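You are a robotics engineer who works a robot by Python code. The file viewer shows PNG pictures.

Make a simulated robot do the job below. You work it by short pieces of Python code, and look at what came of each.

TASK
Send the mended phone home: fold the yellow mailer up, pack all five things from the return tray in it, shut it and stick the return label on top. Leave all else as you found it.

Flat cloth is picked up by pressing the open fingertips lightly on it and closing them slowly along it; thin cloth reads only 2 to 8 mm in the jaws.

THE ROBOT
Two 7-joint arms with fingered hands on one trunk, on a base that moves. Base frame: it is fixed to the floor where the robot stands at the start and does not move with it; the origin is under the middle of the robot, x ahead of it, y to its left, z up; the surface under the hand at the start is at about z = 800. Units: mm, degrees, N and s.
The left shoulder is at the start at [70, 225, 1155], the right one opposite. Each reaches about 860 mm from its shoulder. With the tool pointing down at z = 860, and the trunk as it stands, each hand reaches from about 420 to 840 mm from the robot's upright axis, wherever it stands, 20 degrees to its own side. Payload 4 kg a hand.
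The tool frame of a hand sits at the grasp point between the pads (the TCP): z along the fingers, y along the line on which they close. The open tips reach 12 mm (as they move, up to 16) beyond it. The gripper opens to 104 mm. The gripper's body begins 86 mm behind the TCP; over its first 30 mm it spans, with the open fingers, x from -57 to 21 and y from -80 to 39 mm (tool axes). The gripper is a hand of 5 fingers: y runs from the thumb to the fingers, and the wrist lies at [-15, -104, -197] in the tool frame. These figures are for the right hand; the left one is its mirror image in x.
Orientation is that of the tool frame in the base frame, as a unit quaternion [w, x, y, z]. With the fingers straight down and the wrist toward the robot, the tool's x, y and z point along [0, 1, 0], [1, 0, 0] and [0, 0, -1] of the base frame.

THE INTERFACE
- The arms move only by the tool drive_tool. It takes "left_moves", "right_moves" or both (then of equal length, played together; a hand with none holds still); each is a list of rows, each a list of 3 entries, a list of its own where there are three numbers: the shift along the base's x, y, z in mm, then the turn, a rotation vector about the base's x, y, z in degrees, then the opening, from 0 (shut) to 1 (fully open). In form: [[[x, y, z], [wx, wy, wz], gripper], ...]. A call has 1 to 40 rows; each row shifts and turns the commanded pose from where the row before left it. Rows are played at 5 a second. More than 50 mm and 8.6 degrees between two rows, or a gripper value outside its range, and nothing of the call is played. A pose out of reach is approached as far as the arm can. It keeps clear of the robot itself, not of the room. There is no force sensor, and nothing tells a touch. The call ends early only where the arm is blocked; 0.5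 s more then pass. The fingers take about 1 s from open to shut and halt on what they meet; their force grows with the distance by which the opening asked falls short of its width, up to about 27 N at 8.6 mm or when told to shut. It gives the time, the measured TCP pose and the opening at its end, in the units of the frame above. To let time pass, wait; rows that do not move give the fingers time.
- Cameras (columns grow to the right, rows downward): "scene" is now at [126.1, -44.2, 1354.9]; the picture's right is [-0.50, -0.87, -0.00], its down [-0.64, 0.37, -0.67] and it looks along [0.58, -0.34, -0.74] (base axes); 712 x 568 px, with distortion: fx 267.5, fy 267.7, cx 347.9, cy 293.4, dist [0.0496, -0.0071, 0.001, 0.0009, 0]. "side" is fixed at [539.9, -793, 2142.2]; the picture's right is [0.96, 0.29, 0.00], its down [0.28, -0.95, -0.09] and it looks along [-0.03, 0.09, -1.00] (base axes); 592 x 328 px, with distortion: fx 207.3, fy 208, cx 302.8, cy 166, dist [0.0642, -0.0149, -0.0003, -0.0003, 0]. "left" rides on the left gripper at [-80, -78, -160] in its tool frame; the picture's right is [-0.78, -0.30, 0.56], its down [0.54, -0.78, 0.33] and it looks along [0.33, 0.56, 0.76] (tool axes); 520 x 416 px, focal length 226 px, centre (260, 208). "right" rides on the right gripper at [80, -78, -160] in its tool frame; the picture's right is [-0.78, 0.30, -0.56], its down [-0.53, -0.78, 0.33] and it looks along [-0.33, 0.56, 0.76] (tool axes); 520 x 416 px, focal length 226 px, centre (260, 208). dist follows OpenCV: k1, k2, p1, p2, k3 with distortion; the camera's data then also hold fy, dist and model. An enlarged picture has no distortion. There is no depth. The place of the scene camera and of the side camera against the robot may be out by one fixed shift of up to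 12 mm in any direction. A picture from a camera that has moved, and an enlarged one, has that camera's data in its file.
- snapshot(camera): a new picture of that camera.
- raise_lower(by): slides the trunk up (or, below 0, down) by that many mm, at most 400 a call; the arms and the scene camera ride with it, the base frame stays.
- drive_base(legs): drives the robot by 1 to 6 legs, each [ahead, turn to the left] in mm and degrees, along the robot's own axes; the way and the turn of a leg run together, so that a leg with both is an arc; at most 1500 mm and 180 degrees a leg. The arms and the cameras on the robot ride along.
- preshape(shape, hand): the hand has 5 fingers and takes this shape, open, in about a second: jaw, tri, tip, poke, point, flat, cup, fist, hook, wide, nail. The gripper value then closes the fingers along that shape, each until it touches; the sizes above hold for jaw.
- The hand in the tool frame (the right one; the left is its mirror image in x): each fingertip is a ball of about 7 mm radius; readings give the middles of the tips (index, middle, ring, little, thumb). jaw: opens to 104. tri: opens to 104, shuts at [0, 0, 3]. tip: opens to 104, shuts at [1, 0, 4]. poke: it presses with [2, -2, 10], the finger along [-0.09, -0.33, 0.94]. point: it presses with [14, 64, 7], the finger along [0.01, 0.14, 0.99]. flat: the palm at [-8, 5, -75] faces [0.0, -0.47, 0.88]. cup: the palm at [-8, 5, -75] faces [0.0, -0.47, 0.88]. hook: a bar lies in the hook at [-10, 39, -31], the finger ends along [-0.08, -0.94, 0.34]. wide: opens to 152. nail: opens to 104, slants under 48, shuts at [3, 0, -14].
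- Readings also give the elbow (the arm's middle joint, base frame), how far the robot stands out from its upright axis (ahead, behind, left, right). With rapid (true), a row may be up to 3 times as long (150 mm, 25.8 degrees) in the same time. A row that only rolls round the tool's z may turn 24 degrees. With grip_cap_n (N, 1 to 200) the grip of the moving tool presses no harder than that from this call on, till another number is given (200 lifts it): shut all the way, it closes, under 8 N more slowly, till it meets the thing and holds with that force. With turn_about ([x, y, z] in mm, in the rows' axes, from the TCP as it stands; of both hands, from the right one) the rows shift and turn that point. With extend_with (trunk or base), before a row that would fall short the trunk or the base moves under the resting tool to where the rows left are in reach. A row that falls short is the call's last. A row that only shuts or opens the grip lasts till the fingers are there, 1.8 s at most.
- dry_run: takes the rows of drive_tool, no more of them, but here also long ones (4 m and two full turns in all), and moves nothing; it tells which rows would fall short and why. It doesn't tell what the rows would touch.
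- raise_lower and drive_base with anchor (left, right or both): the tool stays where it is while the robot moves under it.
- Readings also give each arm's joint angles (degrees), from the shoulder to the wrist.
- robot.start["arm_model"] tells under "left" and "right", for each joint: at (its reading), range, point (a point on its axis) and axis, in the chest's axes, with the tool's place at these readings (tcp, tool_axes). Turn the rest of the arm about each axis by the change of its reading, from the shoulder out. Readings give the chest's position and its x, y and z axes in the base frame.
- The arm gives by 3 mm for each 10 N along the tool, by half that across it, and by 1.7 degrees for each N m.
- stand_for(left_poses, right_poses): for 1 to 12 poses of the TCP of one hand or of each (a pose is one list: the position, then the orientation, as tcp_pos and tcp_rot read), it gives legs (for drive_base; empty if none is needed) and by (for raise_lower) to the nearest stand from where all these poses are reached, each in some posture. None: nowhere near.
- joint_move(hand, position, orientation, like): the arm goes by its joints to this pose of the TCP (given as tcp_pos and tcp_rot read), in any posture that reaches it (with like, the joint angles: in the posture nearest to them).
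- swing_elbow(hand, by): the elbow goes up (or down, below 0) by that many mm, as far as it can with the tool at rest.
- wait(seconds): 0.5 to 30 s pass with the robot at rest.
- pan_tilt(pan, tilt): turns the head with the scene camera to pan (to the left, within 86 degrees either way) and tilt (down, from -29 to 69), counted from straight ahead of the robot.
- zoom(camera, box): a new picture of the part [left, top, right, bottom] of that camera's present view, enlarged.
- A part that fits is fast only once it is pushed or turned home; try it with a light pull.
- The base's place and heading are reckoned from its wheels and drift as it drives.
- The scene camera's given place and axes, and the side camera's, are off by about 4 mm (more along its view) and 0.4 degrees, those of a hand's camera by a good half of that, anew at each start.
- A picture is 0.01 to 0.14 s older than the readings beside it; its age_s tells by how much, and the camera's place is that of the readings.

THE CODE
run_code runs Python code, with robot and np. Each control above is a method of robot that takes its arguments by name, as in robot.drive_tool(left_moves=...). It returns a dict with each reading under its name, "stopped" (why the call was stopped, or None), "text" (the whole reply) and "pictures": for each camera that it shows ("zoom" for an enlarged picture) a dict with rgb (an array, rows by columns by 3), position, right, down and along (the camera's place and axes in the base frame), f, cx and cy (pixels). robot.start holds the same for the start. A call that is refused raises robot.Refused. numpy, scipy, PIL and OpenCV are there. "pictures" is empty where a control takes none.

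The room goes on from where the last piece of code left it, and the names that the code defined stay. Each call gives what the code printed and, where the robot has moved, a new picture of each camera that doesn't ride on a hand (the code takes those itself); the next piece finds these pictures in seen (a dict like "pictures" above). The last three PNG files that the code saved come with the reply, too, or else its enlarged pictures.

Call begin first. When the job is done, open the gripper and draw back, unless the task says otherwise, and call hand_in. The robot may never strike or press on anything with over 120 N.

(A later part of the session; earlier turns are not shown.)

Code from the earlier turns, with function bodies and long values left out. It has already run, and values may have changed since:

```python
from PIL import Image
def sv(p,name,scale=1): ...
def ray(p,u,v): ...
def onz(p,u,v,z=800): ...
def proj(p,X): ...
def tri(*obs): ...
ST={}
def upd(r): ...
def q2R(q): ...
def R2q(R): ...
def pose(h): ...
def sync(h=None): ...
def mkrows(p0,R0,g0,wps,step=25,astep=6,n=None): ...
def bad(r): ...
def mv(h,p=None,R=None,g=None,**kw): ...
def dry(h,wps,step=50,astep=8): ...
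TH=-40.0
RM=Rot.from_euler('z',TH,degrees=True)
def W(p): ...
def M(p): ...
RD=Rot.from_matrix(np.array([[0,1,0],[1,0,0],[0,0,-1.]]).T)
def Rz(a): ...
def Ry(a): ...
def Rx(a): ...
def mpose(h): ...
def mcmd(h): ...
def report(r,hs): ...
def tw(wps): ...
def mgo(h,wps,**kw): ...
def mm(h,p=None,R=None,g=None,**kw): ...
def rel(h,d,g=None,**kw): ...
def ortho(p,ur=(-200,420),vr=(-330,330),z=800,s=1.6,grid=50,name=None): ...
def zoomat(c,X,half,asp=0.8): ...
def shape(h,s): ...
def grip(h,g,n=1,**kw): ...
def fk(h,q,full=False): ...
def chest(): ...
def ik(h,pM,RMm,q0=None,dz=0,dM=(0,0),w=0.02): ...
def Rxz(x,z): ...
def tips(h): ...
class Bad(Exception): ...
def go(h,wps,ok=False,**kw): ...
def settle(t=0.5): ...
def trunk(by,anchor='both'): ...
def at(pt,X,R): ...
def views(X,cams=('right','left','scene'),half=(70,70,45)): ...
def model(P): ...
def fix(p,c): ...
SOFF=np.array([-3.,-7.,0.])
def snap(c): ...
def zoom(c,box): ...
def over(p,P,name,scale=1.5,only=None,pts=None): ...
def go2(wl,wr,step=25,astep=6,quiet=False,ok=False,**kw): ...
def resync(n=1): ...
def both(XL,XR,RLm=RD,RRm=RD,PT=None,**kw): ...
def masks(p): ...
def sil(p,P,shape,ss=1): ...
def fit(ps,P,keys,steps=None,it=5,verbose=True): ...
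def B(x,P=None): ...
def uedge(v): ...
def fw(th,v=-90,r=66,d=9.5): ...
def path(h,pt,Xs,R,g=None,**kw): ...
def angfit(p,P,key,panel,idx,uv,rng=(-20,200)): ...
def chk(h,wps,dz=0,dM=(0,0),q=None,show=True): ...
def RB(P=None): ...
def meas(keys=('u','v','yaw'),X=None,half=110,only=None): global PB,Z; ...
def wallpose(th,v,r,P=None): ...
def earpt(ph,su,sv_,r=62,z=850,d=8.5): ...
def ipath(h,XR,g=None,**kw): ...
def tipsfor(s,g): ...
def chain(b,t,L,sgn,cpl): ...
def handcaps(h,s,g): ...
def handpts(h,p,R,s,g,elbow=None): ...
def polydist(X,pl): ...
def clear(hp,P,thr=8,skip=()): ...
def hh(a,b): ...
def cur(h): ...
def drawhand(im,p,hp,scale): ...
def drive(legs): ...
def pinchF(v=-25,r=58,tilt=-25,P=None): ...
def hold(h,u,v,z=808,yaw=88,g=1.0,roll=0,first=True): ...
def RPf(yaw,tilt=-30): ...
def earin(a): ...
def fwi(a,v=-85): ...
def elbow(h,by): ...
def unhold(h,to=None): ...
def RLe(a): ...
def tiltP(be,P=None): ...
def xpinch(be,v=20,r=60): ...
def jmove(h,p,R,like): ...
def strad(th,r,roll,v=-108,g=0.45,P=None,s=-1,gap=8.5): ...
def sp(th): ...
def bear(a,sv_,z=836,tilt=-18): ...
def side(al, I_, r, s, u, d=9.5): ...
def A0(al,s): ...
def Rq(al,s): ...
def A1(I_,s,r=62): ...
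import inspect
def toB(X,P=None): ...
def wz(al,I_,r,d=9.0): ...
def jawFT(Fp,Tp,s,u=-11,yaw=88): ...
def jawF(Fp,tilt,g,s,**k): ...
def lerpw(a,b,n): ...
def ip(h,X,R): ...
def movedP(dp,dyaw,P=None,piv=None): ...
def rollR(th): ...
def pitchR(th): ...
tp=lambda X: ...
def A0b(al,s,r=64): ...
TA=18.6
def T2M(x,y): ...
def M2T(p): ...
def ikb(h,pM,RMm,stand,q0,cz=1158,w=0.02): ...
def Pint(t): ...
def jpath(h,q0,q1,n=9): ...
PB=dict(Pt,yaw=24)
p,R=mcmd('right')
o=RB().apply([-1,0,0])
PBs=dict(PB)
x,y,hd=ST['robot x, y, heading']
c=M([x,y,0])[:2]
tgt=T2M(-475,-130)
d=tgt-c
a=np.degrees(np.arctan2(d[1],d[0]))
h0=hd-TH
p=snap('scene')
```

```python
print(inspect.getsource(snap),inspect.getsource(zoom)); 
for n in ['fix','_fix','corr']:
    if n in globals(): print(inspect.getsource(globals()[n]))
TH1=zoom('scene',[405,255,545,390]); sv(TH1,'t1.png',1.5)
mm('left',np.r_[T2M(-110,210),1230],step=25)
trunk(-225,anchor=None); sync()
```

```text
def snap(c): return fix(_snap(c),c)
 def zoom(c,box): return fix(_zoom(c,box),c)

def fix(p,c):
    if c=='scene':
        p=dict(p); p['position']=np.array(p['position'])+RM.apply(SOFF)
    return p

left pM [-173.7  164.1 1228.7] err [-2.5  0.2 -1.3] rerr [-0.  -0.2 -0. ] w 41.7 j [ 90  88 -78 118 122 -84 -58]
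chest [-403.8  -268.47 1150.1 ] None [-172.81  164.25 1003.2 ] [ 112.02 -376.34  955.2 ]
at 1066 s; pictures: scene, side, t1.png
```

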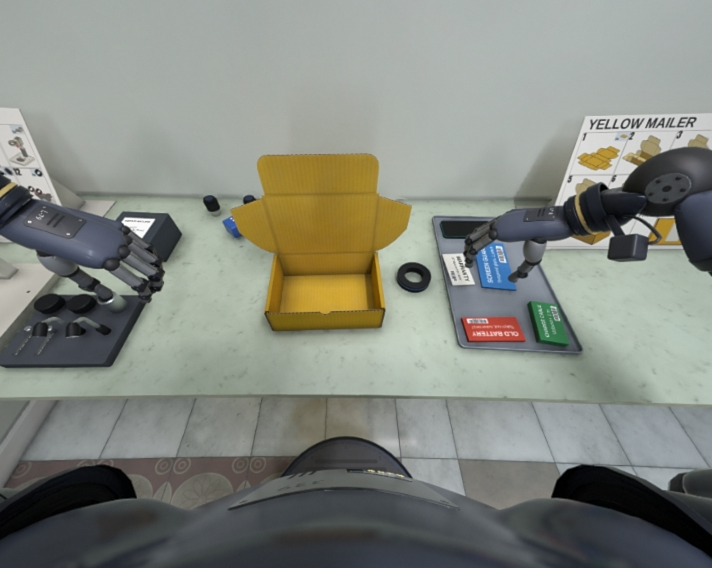

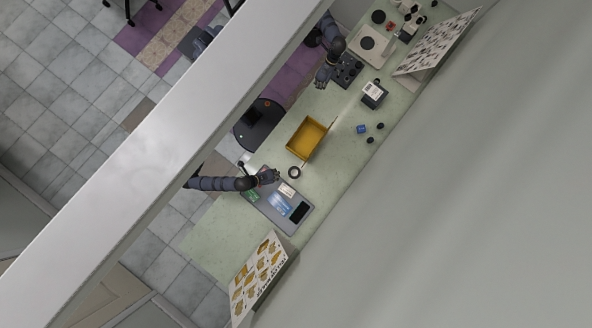

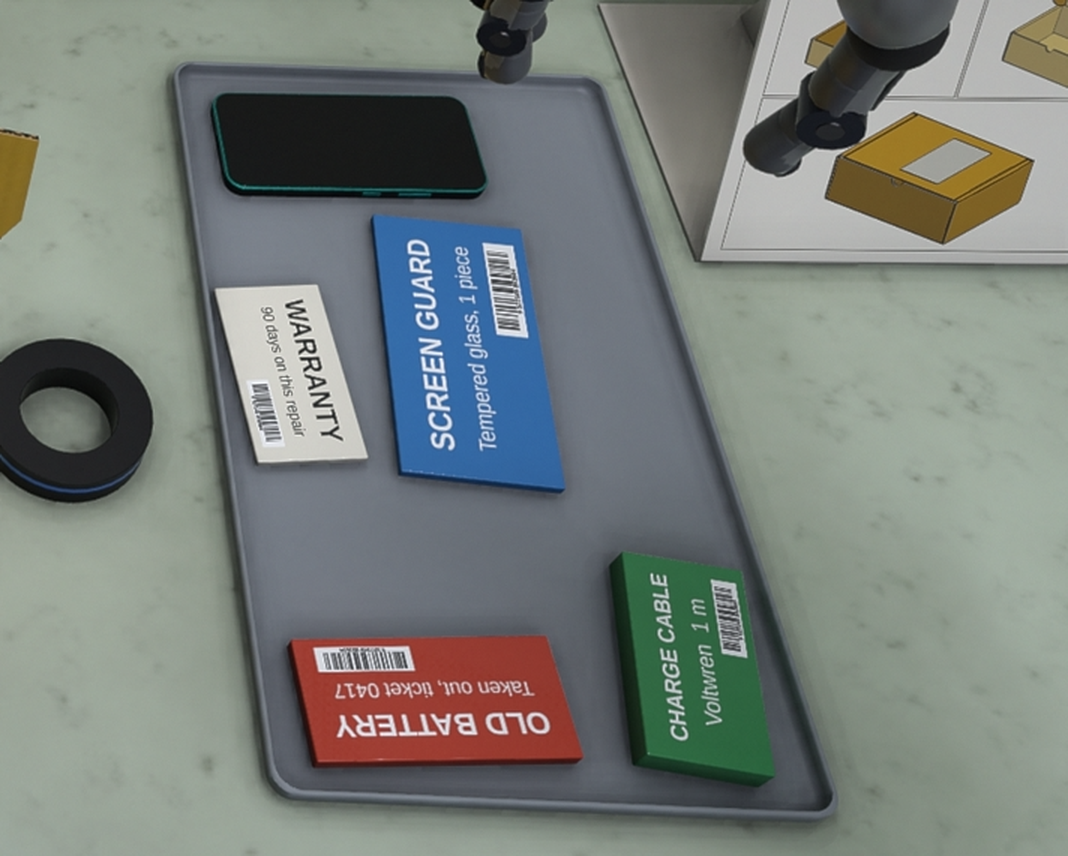

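```python
def fix(p,c):
    if c=='scene':
        p=dict(p); p['position']=np.array(p['position'])+(Rz(ST['robot x, y, heading'][2])).apply(SOFF)
    return p
print(SOFF)
TH1['position']=TH1['position']-RM.apply(SOFF)+Rz(ST['robot x, y, heading'][2]).apply(SOFF)
mm('right',[270,-435,920],Rz(102)*RD,1.0,step=25)
upd(robot.wait(seconds=0.5))
RA=snap('right'); sv(RA,'r.png',2)
RZ=zoomat('right',[230,-350,805],90); sv(RZ,'rz.png',2)
```

```text
[-3. -7.  0.]
right pM [ 269.1 -434.   920.7] err [-0.9  1.   0.7] rerr [0.2 0.2 0.1] w 101.2 j [ 61  47 -37  59  94 -98 -76]
at 1069 s; pictures: scene, side, r.png, rz.png
```

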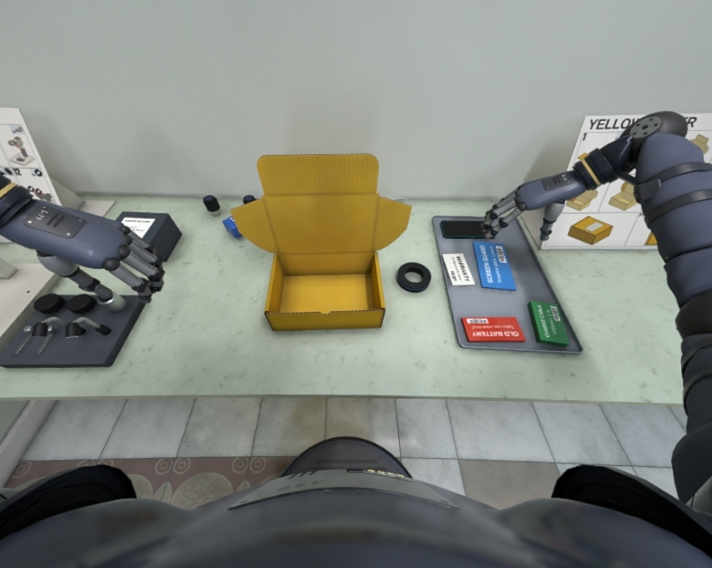

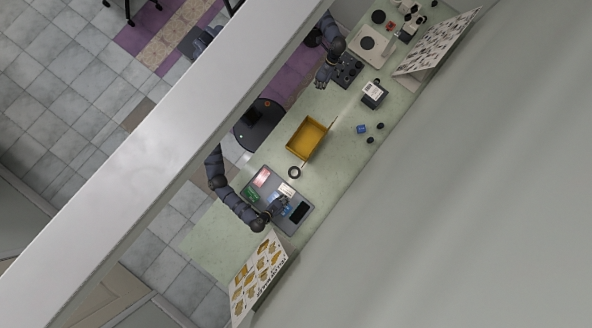

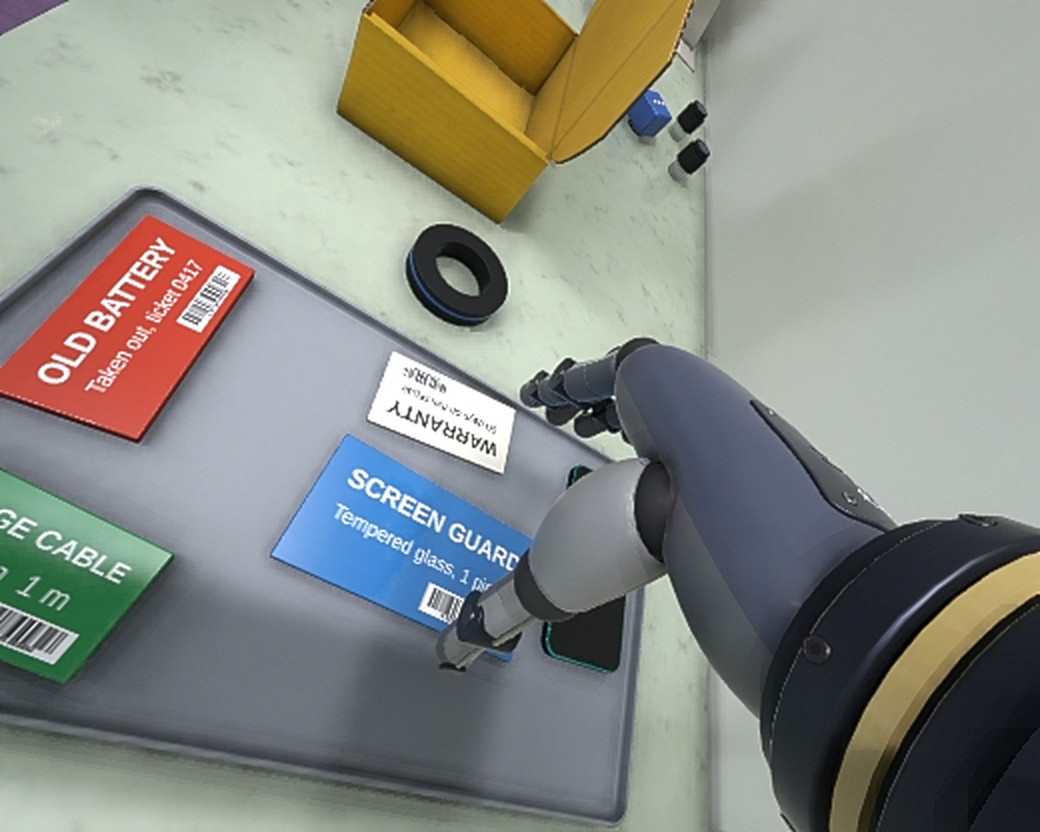

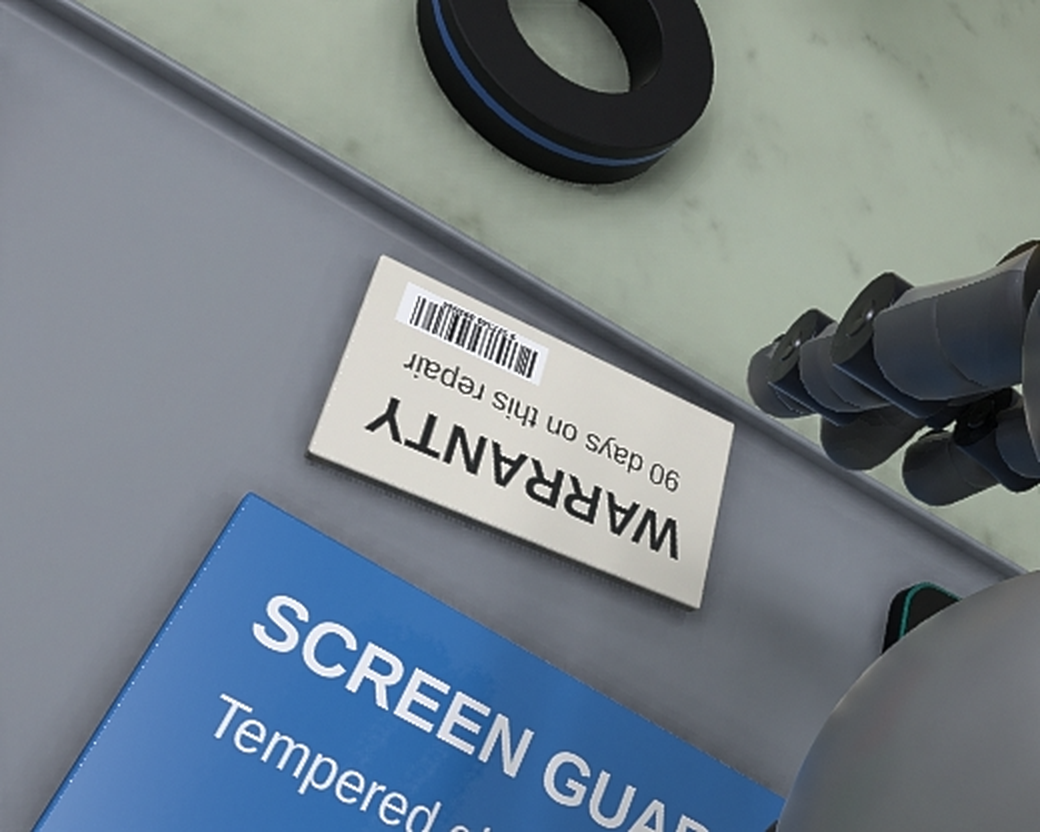

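```python
def px(p,x,y,s): return (p,(x+0.5)/s-0.5,(y+0.5)/s-0.5)
def T3(*o):
    X,e=tri(*o); return M(X).round(1),e
t=lambda x,y:px(TH1,x,y,1.5); a=lambda x,y:px(RA,x,y,2); z_=lambda x,y:px(RZ,x,y,2)
print('guard',T3(t(399,472),a(347,434)),T3(t(564,487),a(272,555)),T3(t(399,472),z_(250,492)))
print('warr',T3(t(257,461),z_(381,255)),T3(t(215,289),z_(735,424)),T3(t(317,285),z_(698,606)),T3(t(368,457),z_(307,452)))
print('batt',T3(t(316,761),a(149,215)),T3(t(290,639),a(254,268)),T3(t(546,636),a(139,438)))
print('cable',T3(t(622,552),a(173,556)),T3(t(741,570),a(62,683)))
mm('right',[230,-500,890],Rz(75)*RD,1.0,step=25)
upd(robot.wait(seconds=0.5))
RB2=snap('right'); sv(RB2,'r.png',2)
RZ2=zoomat('right',[240,-380,805],80); sv(RZ2,'rz.png',2)
```

```text
guard (array([ 197. , -411.7,  806.9]), [0.1, 0.1]) (array([ 213.8, -488.2,  809.5]), [0.1, 0.1]) (array([ 197.2, -411.5,  807. ]), [0.2, 0.2])
warr (array([ 179.6, -344.6,  807.2]), [0.4, 0.4]) (array([ 274.9, -306.3,  807.6]), [0.1, 0.1]) (array([ 294.7, -357. ,  807.9]), [0.1, 0.1]) (array([ 199.9, -396. ,  807.7]), [0.1, 0.1])
batt (array([  37. , -392.8,  811.1]), [0.5, 0.5]) (array([  89.2, -373.2,  812.7]), [0.1, 0.1]) (array([ 130.4, -483.9,  812.3]), [1.0, 1.0])
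cable (array([ 181.9, -513.4,  818.1]), [0.3, 0.3]) (array([ 189.2, -565.6,  820.6]), [0.2, 0.2])
right pM [ 229.  -500.4  890.4] err [-1.  -0.4  0.4] rerr [-0.1 -0.  -0. ] w 101.2 j [ 36  66 -27  83  99 -76 -53]
at 1071 s; pictures: scene, side, r.png, rz.png
```

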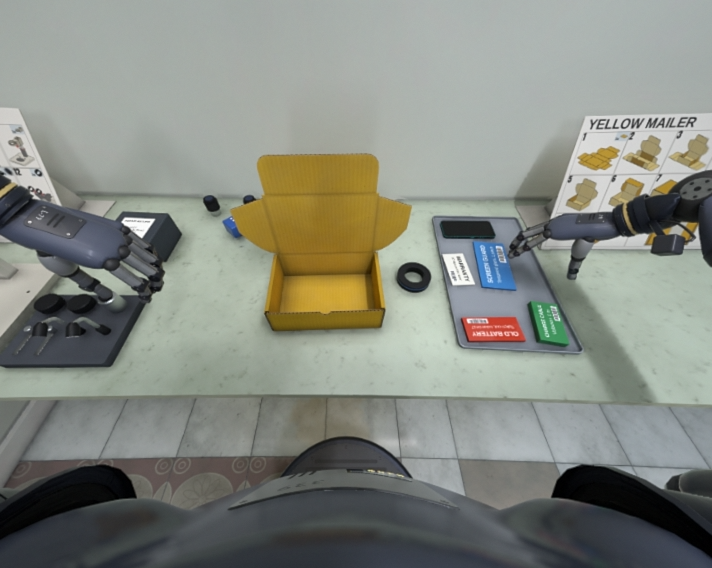

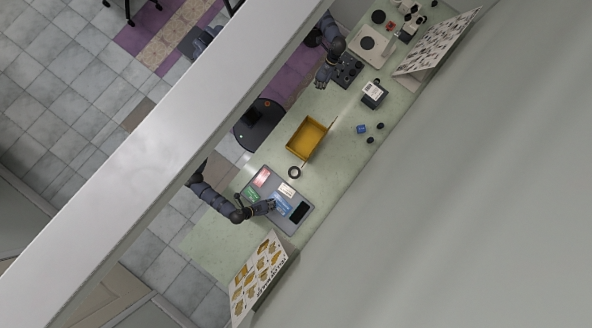

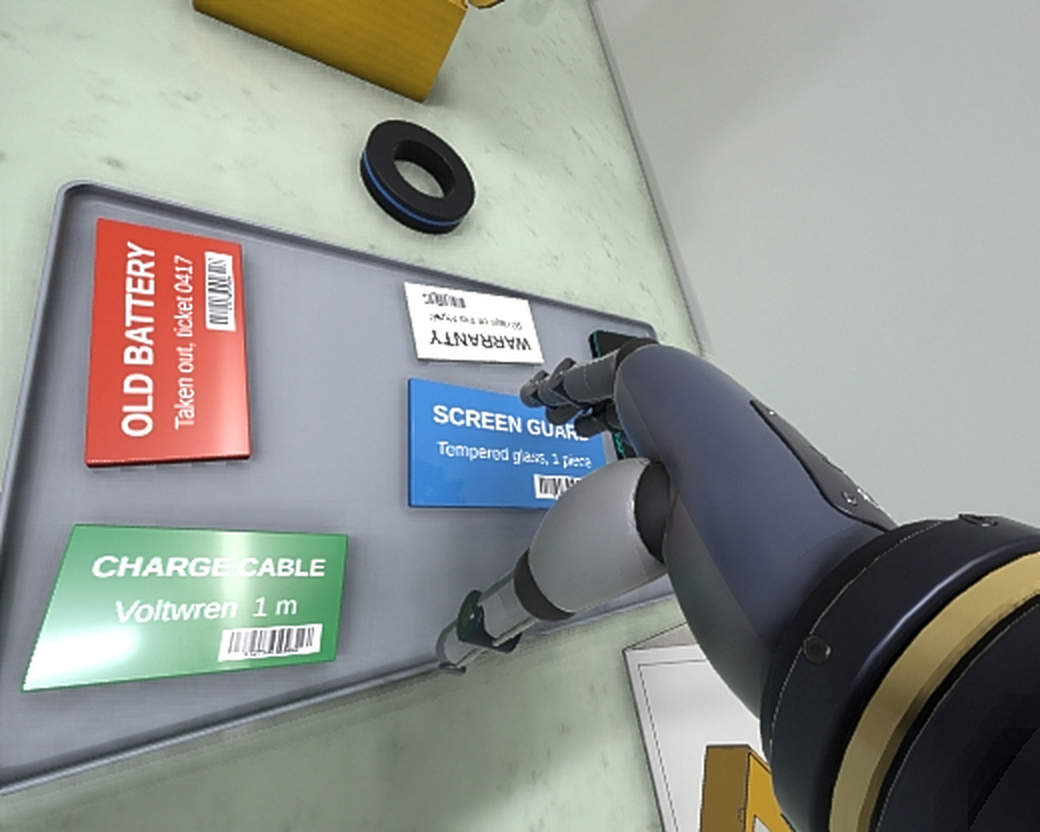

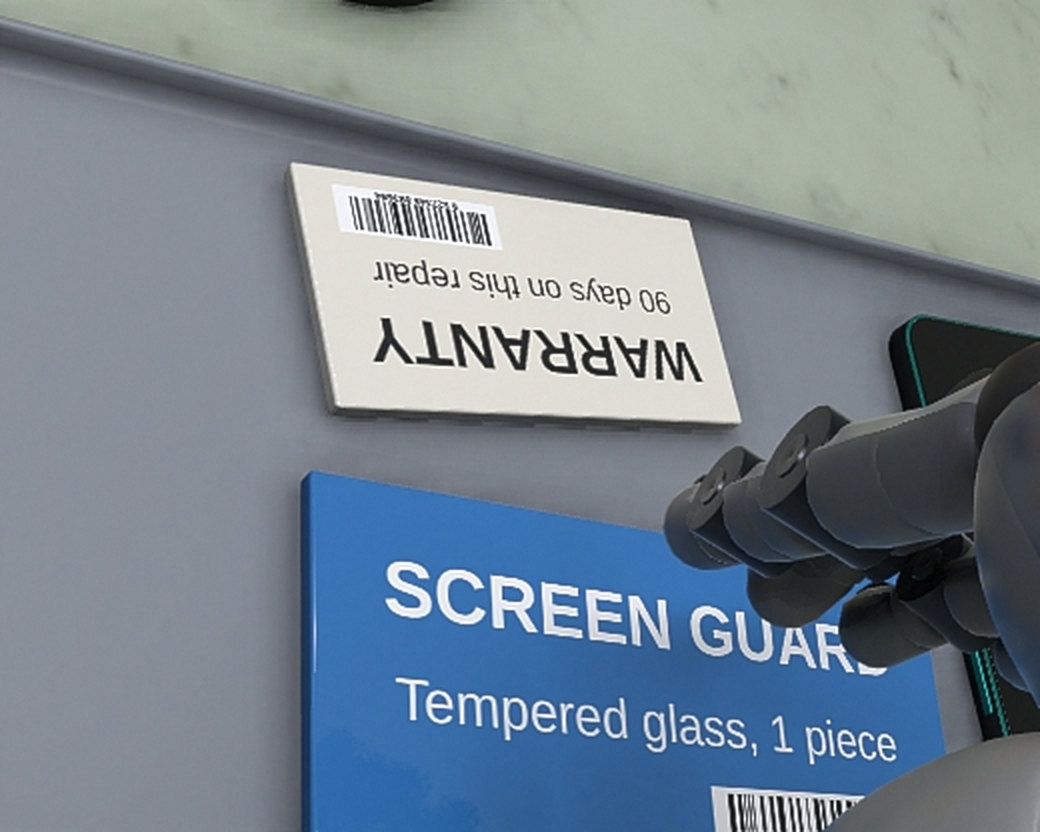

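```python
def rect(pts,z):
    C=np.array([M(onz(*t(x,y),z))[:2] for x,y in pts]) # far-left, far-right, near-right, near-left
    c=C.mean(0); a=(C[0]+C[1]-C[2]-C[3])/2; b=(C[0]+C[3]-C[1]-C[2])/2
    return dict(c=c.round(1),la=round(np.linalg.norm(a),1),lb=round(np.linalg.norm(b),1),yaw=round((np.degrees(np.arctan2(a[1],a[0]))+np.degrees(np.arctan2(b[1],b[0]))-90)/2,1),z=z)
IT={'guard':rect([(372,215),(521,230),(564,487),(399,472)],808),
'warr':rect([(215,289),(317,285),(368,457),(257,461)],807.6),
'batt':rect([(290,639),(546,636),(582,758),(316,761)],812),
'cable':rect([(622,552),(741,570),(773,777),(645,754)],819.5),
'phone':rect([(210,93),(461,96),(490,193),(225,186)],810.5)}
for k,v in IT.items(): print(k,v)
shape('right','tri')
g=IT['guard']; Rg=Rz(g['yaw']+90)*RD; Xg=np.r_[g['c'],0]+Rg.apply([2,0,0])
mgo('right',[(Xg+[0,0,880],Rg,0.9),(Xg+[0,0,835],Rg,0.88)],step=20)
upd(robot.wait(seconds=0.5)); sync('right')
print(np.array(ST['right_fingertips']).round(1).tolist())
def rectpts(it,z=None):
    R=Rz(it['yaw']); return np.array([np.r_[it['c'],z or it['z']]+R.apply([sx*it['la']/2,sy*it['lb']/2,0]) for sx,sy in[(1,1),(1,-1),(-1,-1),(-1,1)]])
r=snap('right'); tp_=tips('right')[[0,1,4]].copy(); tp_[:,2]=803
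over(r,None,'r.png',2,pts=np.r_[rectpts(g),rectpts(IT['warr']),tp_])
```

```text
guard {'c': array([ 282.4, -433.7]), 'la': np.float64(157.1), 'lb': np.float64(79.5), 'yaw': np.float64(12.3), 'z': 808}
warr {'c': array([ 237.4, -350.9]), 'la': np.float64(102.5), 'lb': np.float64(55.1), 'yaw': np.float64(21.9), 'z': 807.6}
batt {'c': array([  83.2, -438.8]), 'la': np.float64(56.9), 'lb': np.float64(118.4), 'yaw': np.float64(20.0), 'z': 812}
cable {'c': array([ 136.6, -546.9]), 'la': np.float64(98.6), 'lb': np.float64(53.8), 'yaw': np.float64(8.7), 'z': 819.5}
phone {'c': array([ 396.1, -357.7]), 'la': np.float64(68.0), 'lb': np.float64(144.1), 'yaw': np.float64(17.9), 'z': 810.5}
right pM [ 279.3 -434.4  835.8] err [-1.2 -0.3  0.8] rerr [0. 0. 0.] w 91.7 j [ 56  43 -37  50  91 -93 -87]
[[8.9, 52.3, 4.7], [-9.0, 52.5, 4.3], [-25.2, -7.2, -54.4], [-35.7, -8.0, -62.1], [0.2, -53.9, 3.4]]
at 1074 s; pictures: scene, side, r.png
```

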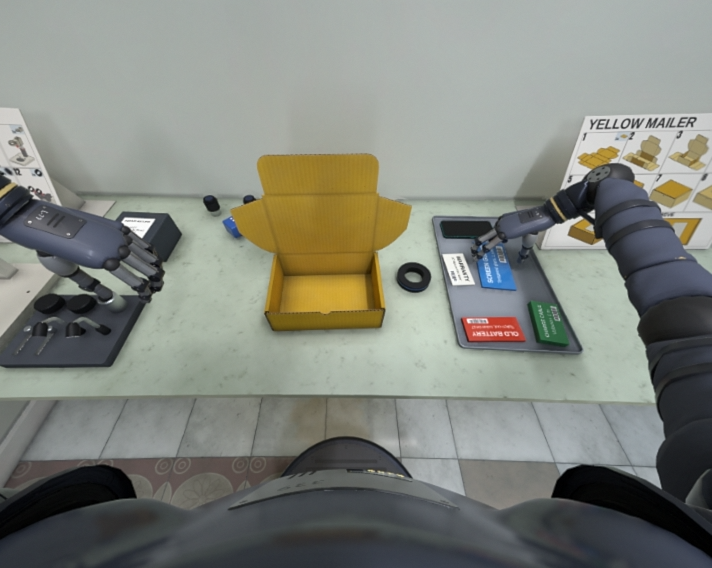

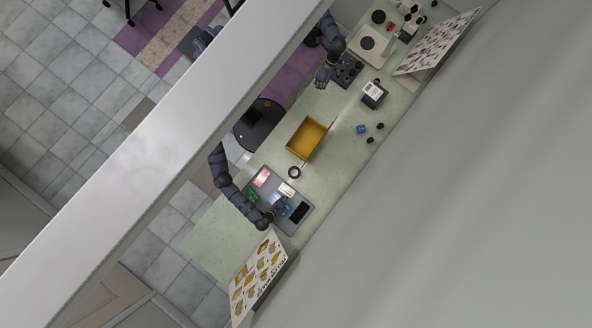

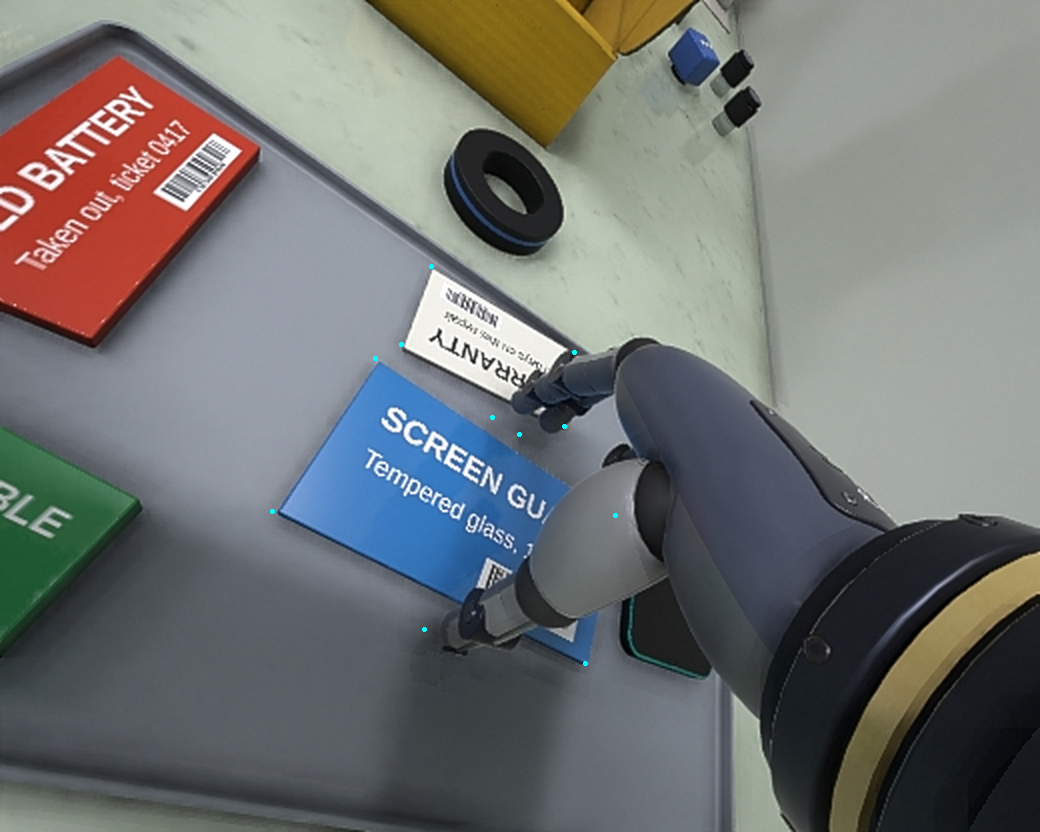

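```python
mm('right',Xg+[0,0,816],Rg,0.88,step=8)
mm('right',Xg+[0,0,812],Rg,0.88,step=2)
print(tips('right')[[0,1,4]].round(1))
grip('right',0.6,n=3,grip_cap_n=12)
upd(robot.wait(seconds=0.5)); print(ST['right_width'],mpose('right')[0],tips('right')[[0,1,4]].round(1))
mm('right',Xg+[0,0,836],step=6)
upd(robot.wait(seconds=0.5)); print(ST['right_width'])
r=snap('right'); sv(r,'r.png',2)
z=zoomat('scene',Xg+[0,0,820],60); sv(z,'z.png',1.2)
```

```text
right pM [ 280.  -433.7  814.9] err [-0.5  0.4 -1.1] rerr [0.1 0.1 0. ] w 91.7 j [ 55  42 -37  47  90 -91 -89]
right pM [ 280.3 -435.   814.5] err [-0.2 -0.9  2.5] rerr [ 0.4 -0.1  0.2] w 91.6 j [ 55  42 -37  47  90 -91 -90]
[[ 260.3 -385.8  810.1]
 [ 277.8 -381.9  812.5]
 [ 291.7 -487.7  810.7]]
73.1 [ 281.13 -433.52  815.  ] [[ 262.2 -392.7  811.3]
 [ 278.8 -387.3  811.1]
 [ 290.2 -478.4  811.6]]
right pM [ 279.6 -433.7  834.8] err [-0.9  0.5 -1.2] rerr [0.  0.  0.2] w 62.5 j [ 57  43 -39  50  92 -92 -87]
62.5
at 1079 s; pictures: scene, side, r.png, z.png
```

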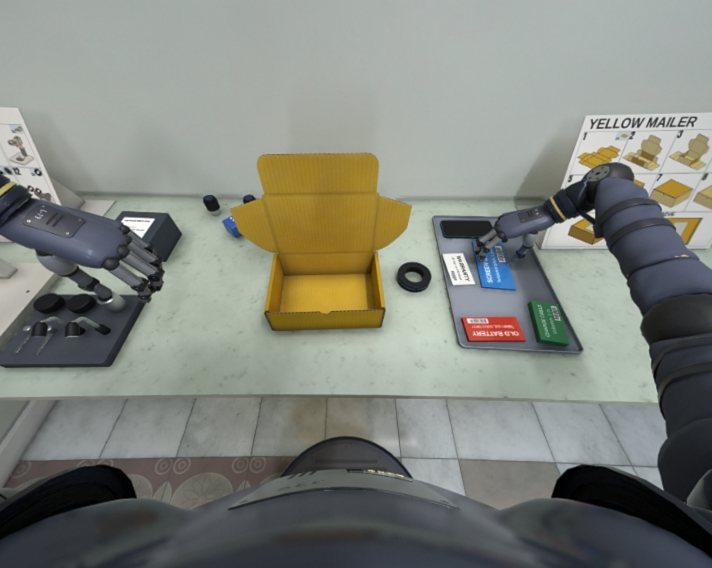

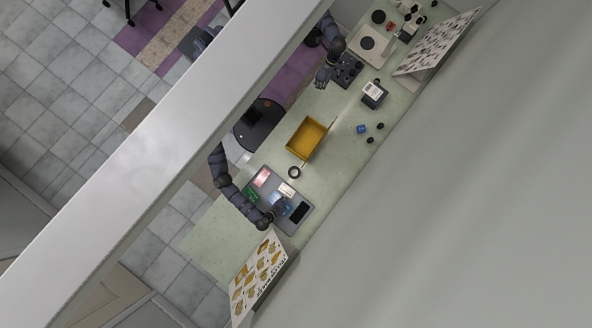

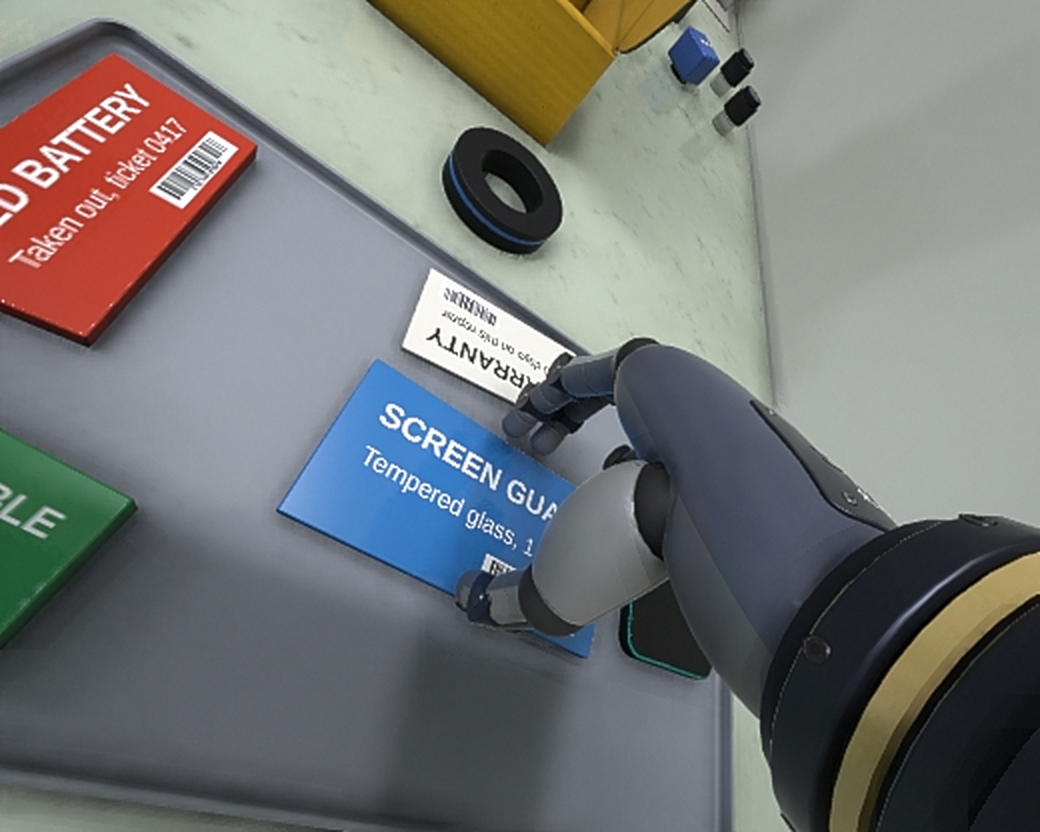

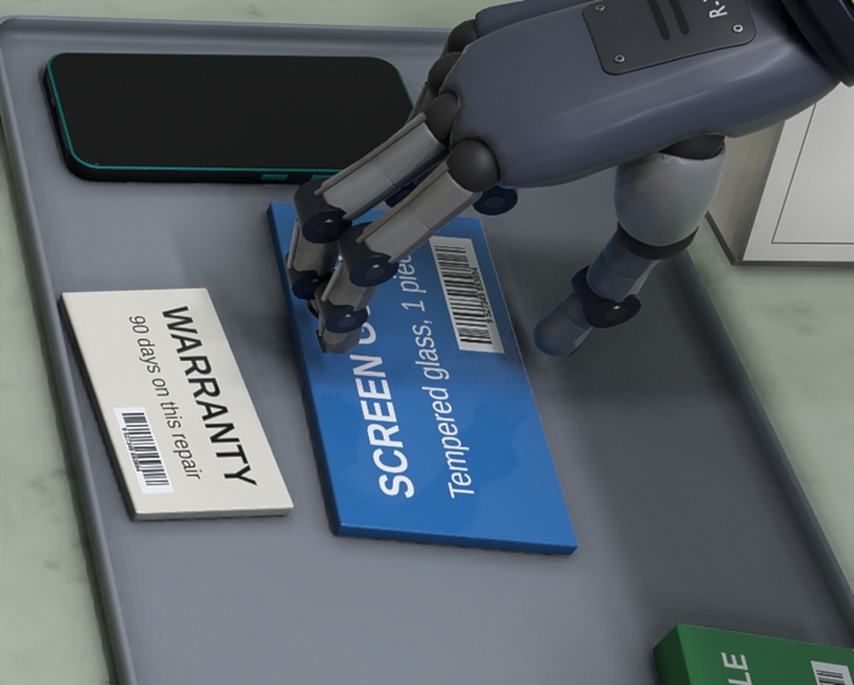

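```python
mm('right',Xg+[0,0,900],step=20)
shape('right','nail')
ims=[]
for g_ in (0.85,0.76,0.62,0.52):
    grip('right',g_,n=3,grip_cap_n=200); upd(robot.wait(seconds=0.5))
    print(g_,ST['right_width'],np.array(ST['right_fingertips'])[[0,4]].round(1).tolist())
    z=zoomat('scene',Xg+[0,0,915],40); ims.append(np.asarray(z['rgb']).astype('uint8'))
Image.fromarray(np.vstack([np.hstack(ims[:2]),np.hstack(ims[2:])])).save('z.png')
r=zoomat('right',tips('right')[4],45); sv(r,'r.png',1.5)
```

```text
right pM [ 280.1 -433.6  900.9] err [-0.3  0.6  0.9] rerr [ 0.   0.  -0.1] w 62.5 j [ 62  45 -38  54  92 -97 -81]
0.85 89.4 [[1.4, 50.9, 4.1], [0.2, -52.2, 3.2]]
0.76 78.9 [[-0.2, 45.6, 3.8], [0.1, -47.9, 3.2]]
0.62 64.4 [[0.7, 39.5, -0.7], [0.2, -39.5, -1.6]]
0.52 54.0 [[-0.4, 34.3, -8.8], [-0.1, -35.4, -10.1]]
at 1088 s; pictures: scene, side, z.png, r.png
```

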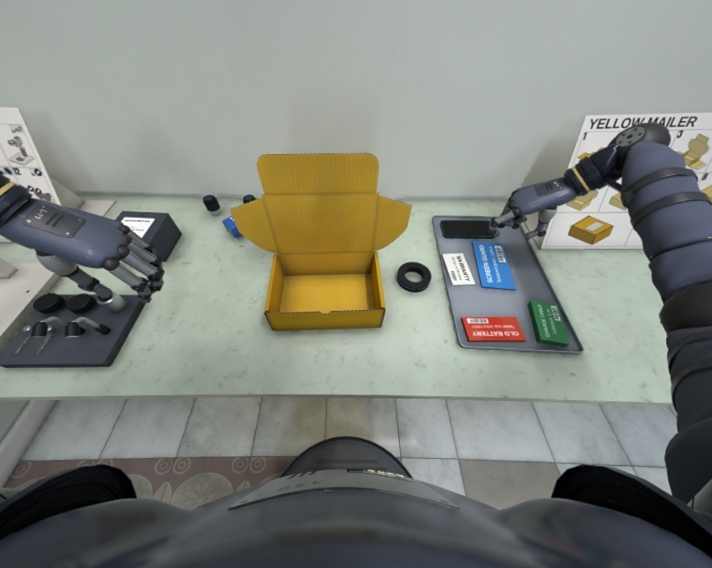

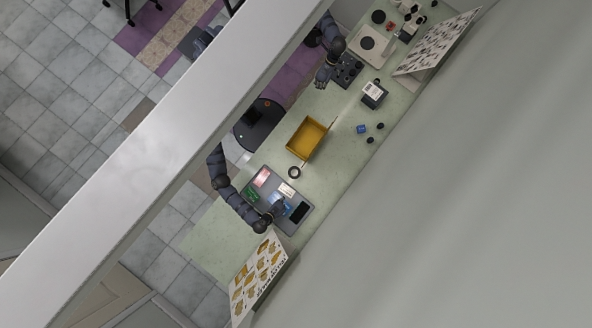

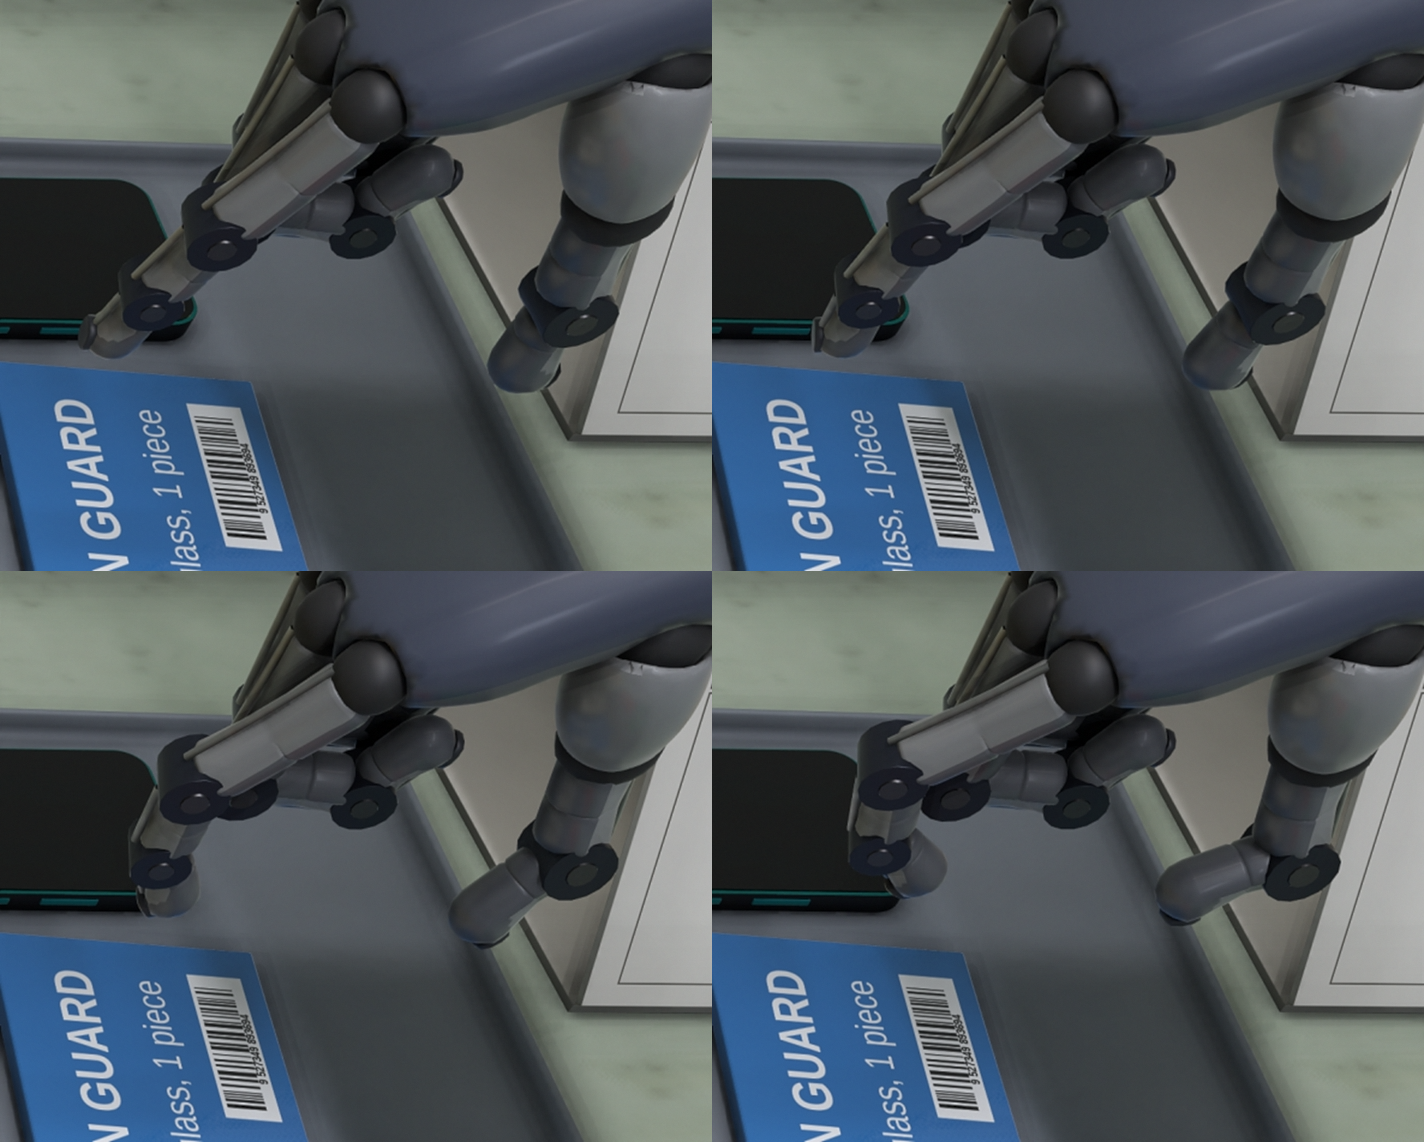

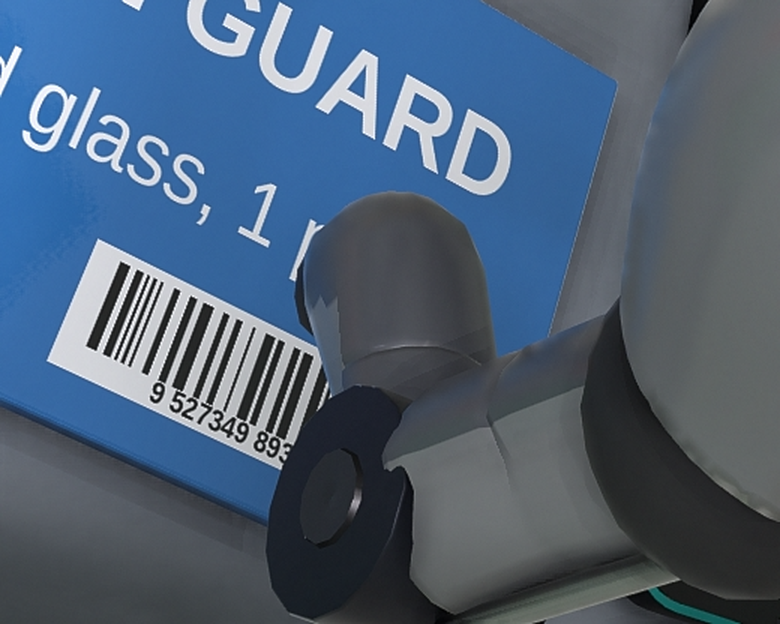

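```python
def thick(p,top,bot,s,ztop):
    X=onz(*px(p,*top,s),ztop); o,d=ray(*px(p,*bot,s)); k=((X-o)[:2]@d[:2])/(d[:2]@d[:2]); return round(X[2]-(o+d*k)[2],1)
print('guard',thick(RZ2,(313,470),(302,484),2,807.5),'warr',thick(RZ2,(336,406),(330,415),2,807.5),thick(RZ,(307,452),(305,460),2,807.5))
shape('right','tri')
mgo('right',[(Xg+[0,0,835],Rg,0.84)],step=20)
upd(robot.wait(seconds=0.5)); sync('right')
mm('right',Xg+[0,0,815],Rg,0.84,step=8)
mm('right',Xg+[0,0,809],Rg,0.84,step=2)
print(tips('right')[[0,1,4]].round(1))
grip('right',0.0,n=3,grip_cap_n=200)
upd(robot.wait(seconds=0.5)); print(ST['right_width'],mpose('right')[0],tips('right')[[0,1,4]].round(1))
r=zoomat('right',tips('right')[0],45); sv(r,'r.png',1.5)
r=zoomat('right',tips('right')[4],45); sv(r,'r2.png',1.5)
z=zoomat('scene',Xg+[0,0,815],35); sv(z,'z.png',1.4)
```

```text
guard 6.3 warr 3.7 3.8
right pM [ 281.  -432.9  835. ] err [0.6 1.2 0. ] rerr [0.1 0.2 0.2] w 86.3 j [ 57  43 -38  49  91 -92 -87]
right pM [ 281.2 -435.3  815.2] err [ 0.7 -1.2  0.2] rerr [0.1 0.1 0. ] w 86.2 j [ 56  42 -38  47  91 -91 -89]
right pM [ 279.7 -435.5  814. ] err [-0.8 -1.4  5. ] rerr [ 0.6 -0.2  0. ] w 85.9 j [ 55  42 -37  47  91 -91 -90]
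[[ 261.1 -388.   810.4]
 [ 278.3 -384.7  811.2]
 [ 290.5 -486.4  811. ]]
57.0 [ 280.21 -435.07  819.5 ] [[ 263.  -401.   816.4]
 [ 280.2 -393.8  816.7]
 [ 287.9 -470.6  816. ]]
at 1095 s; pictures: scene, side, r.png, r2.png, z.png
```

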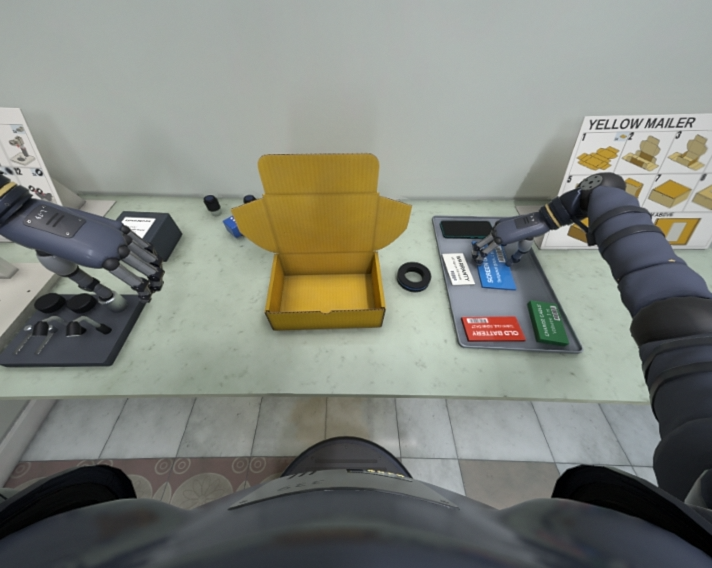

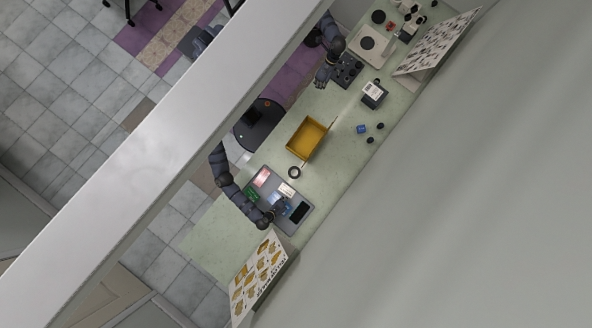

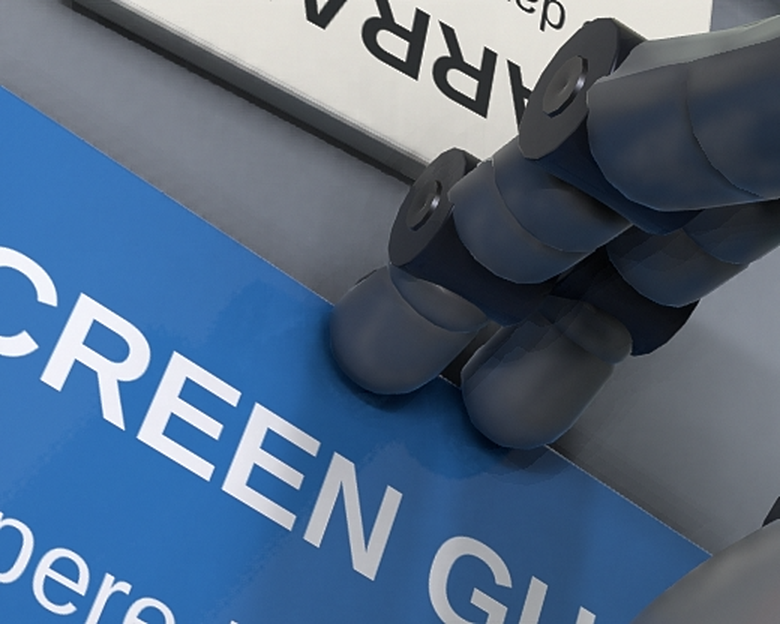

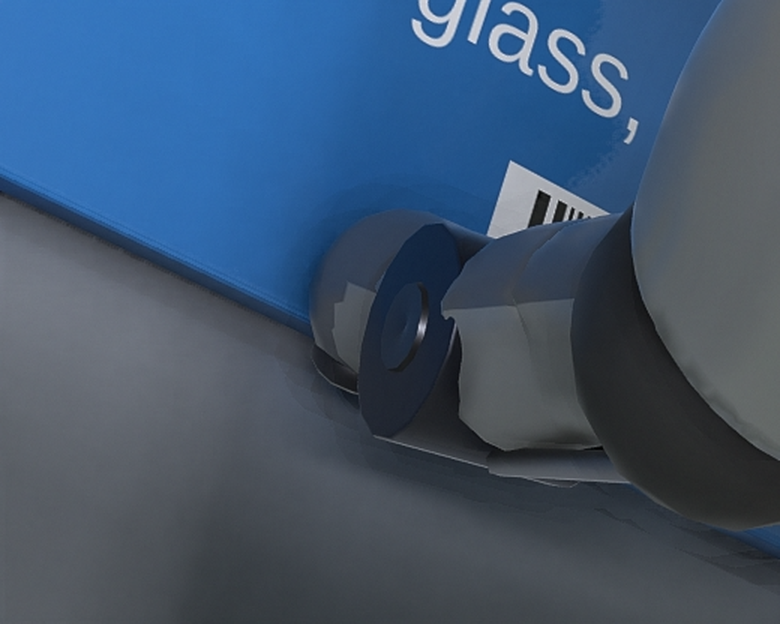

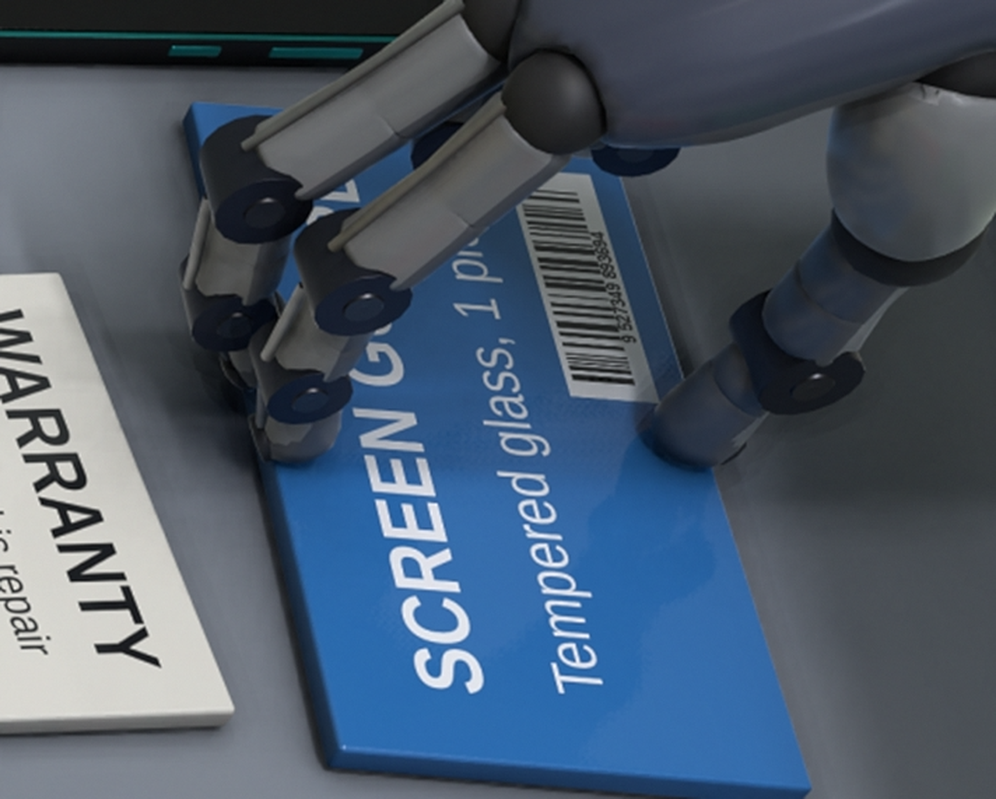

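```python
mm('right',Xg+[0,0,835],Rg,step=10)
grip('right',0.84,n=3)
upd(robot.wait(seconds=0.5)); sync('right')
r=snap('right'); over(r,None,'r0.png',1.5,pts=rectpts(g))
mm('right',Xg+[0,0,816],Rg,0.84,step=8)
mm('right',Xg+[0,0,813],Rg,0.84,step=2)
print(tips('right')[[0,1,4]].round(1))
grip('right',0.0,n=3,grip_cap_n=4)
upd(robot.wait(seconds=1.0)); print(ST['right_width'],mpose('right')[0],tips('right')[[0,1,4]].round(1))
r=zoomat('right',tips('right')[4],45); sv(r,'r2.png',1.5)
mm('right',Xg+[0,0,825],step=3)
upd(robot.wait(seconds=0.5)); print(ST['right_width'])
z=zoomat('scene',Xg+[0,0,815],45); sv(z,'z.png',1.4)
```

```text
right pM [ 281.  -436.5  834.6] err [ 0.6 -2.4 -0.4] rerr [0.1 0.1 0. ] w 56.3 j [ 56  43 -37  50  91 -93 -87]
right pM [ 280.  -432.2  816.3] err [-0.4  1.9  0.3] rerr [0.1 0.1 0. ] w 89.6 j [ 56  42 -40  48  92 -90 -88]
right pM [ 279.6 -433.   815.9] err [-0.8  1.2  2.9] rerr [ 0.2 -0.2  0.2] w 89.2 j [ 56  42 -40  48  92 -90 -89]
[[ 259.5 -384.9  812.5]
 [ 277.9 -381.2  812.1]
 [ 291.6 -483.6  813.2]]
80.5 [ 280.13 -430.31  814.9 ] [[ 262.1 -389.4  811. ]
 [ 278.1 -383.2  811. ]
 [ 290.1 -477.3  810.2]]
right pM [ 279.8 -432.8  824.2] err [-0.6  1.4 -0.8] rerr [0. 0. 0.] w 63.1 j [ 56  43 -39  49  92 -91 -88]
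47.6
at 1103 s; pictures: scene, side, r0.png, r2.png, z.png
```

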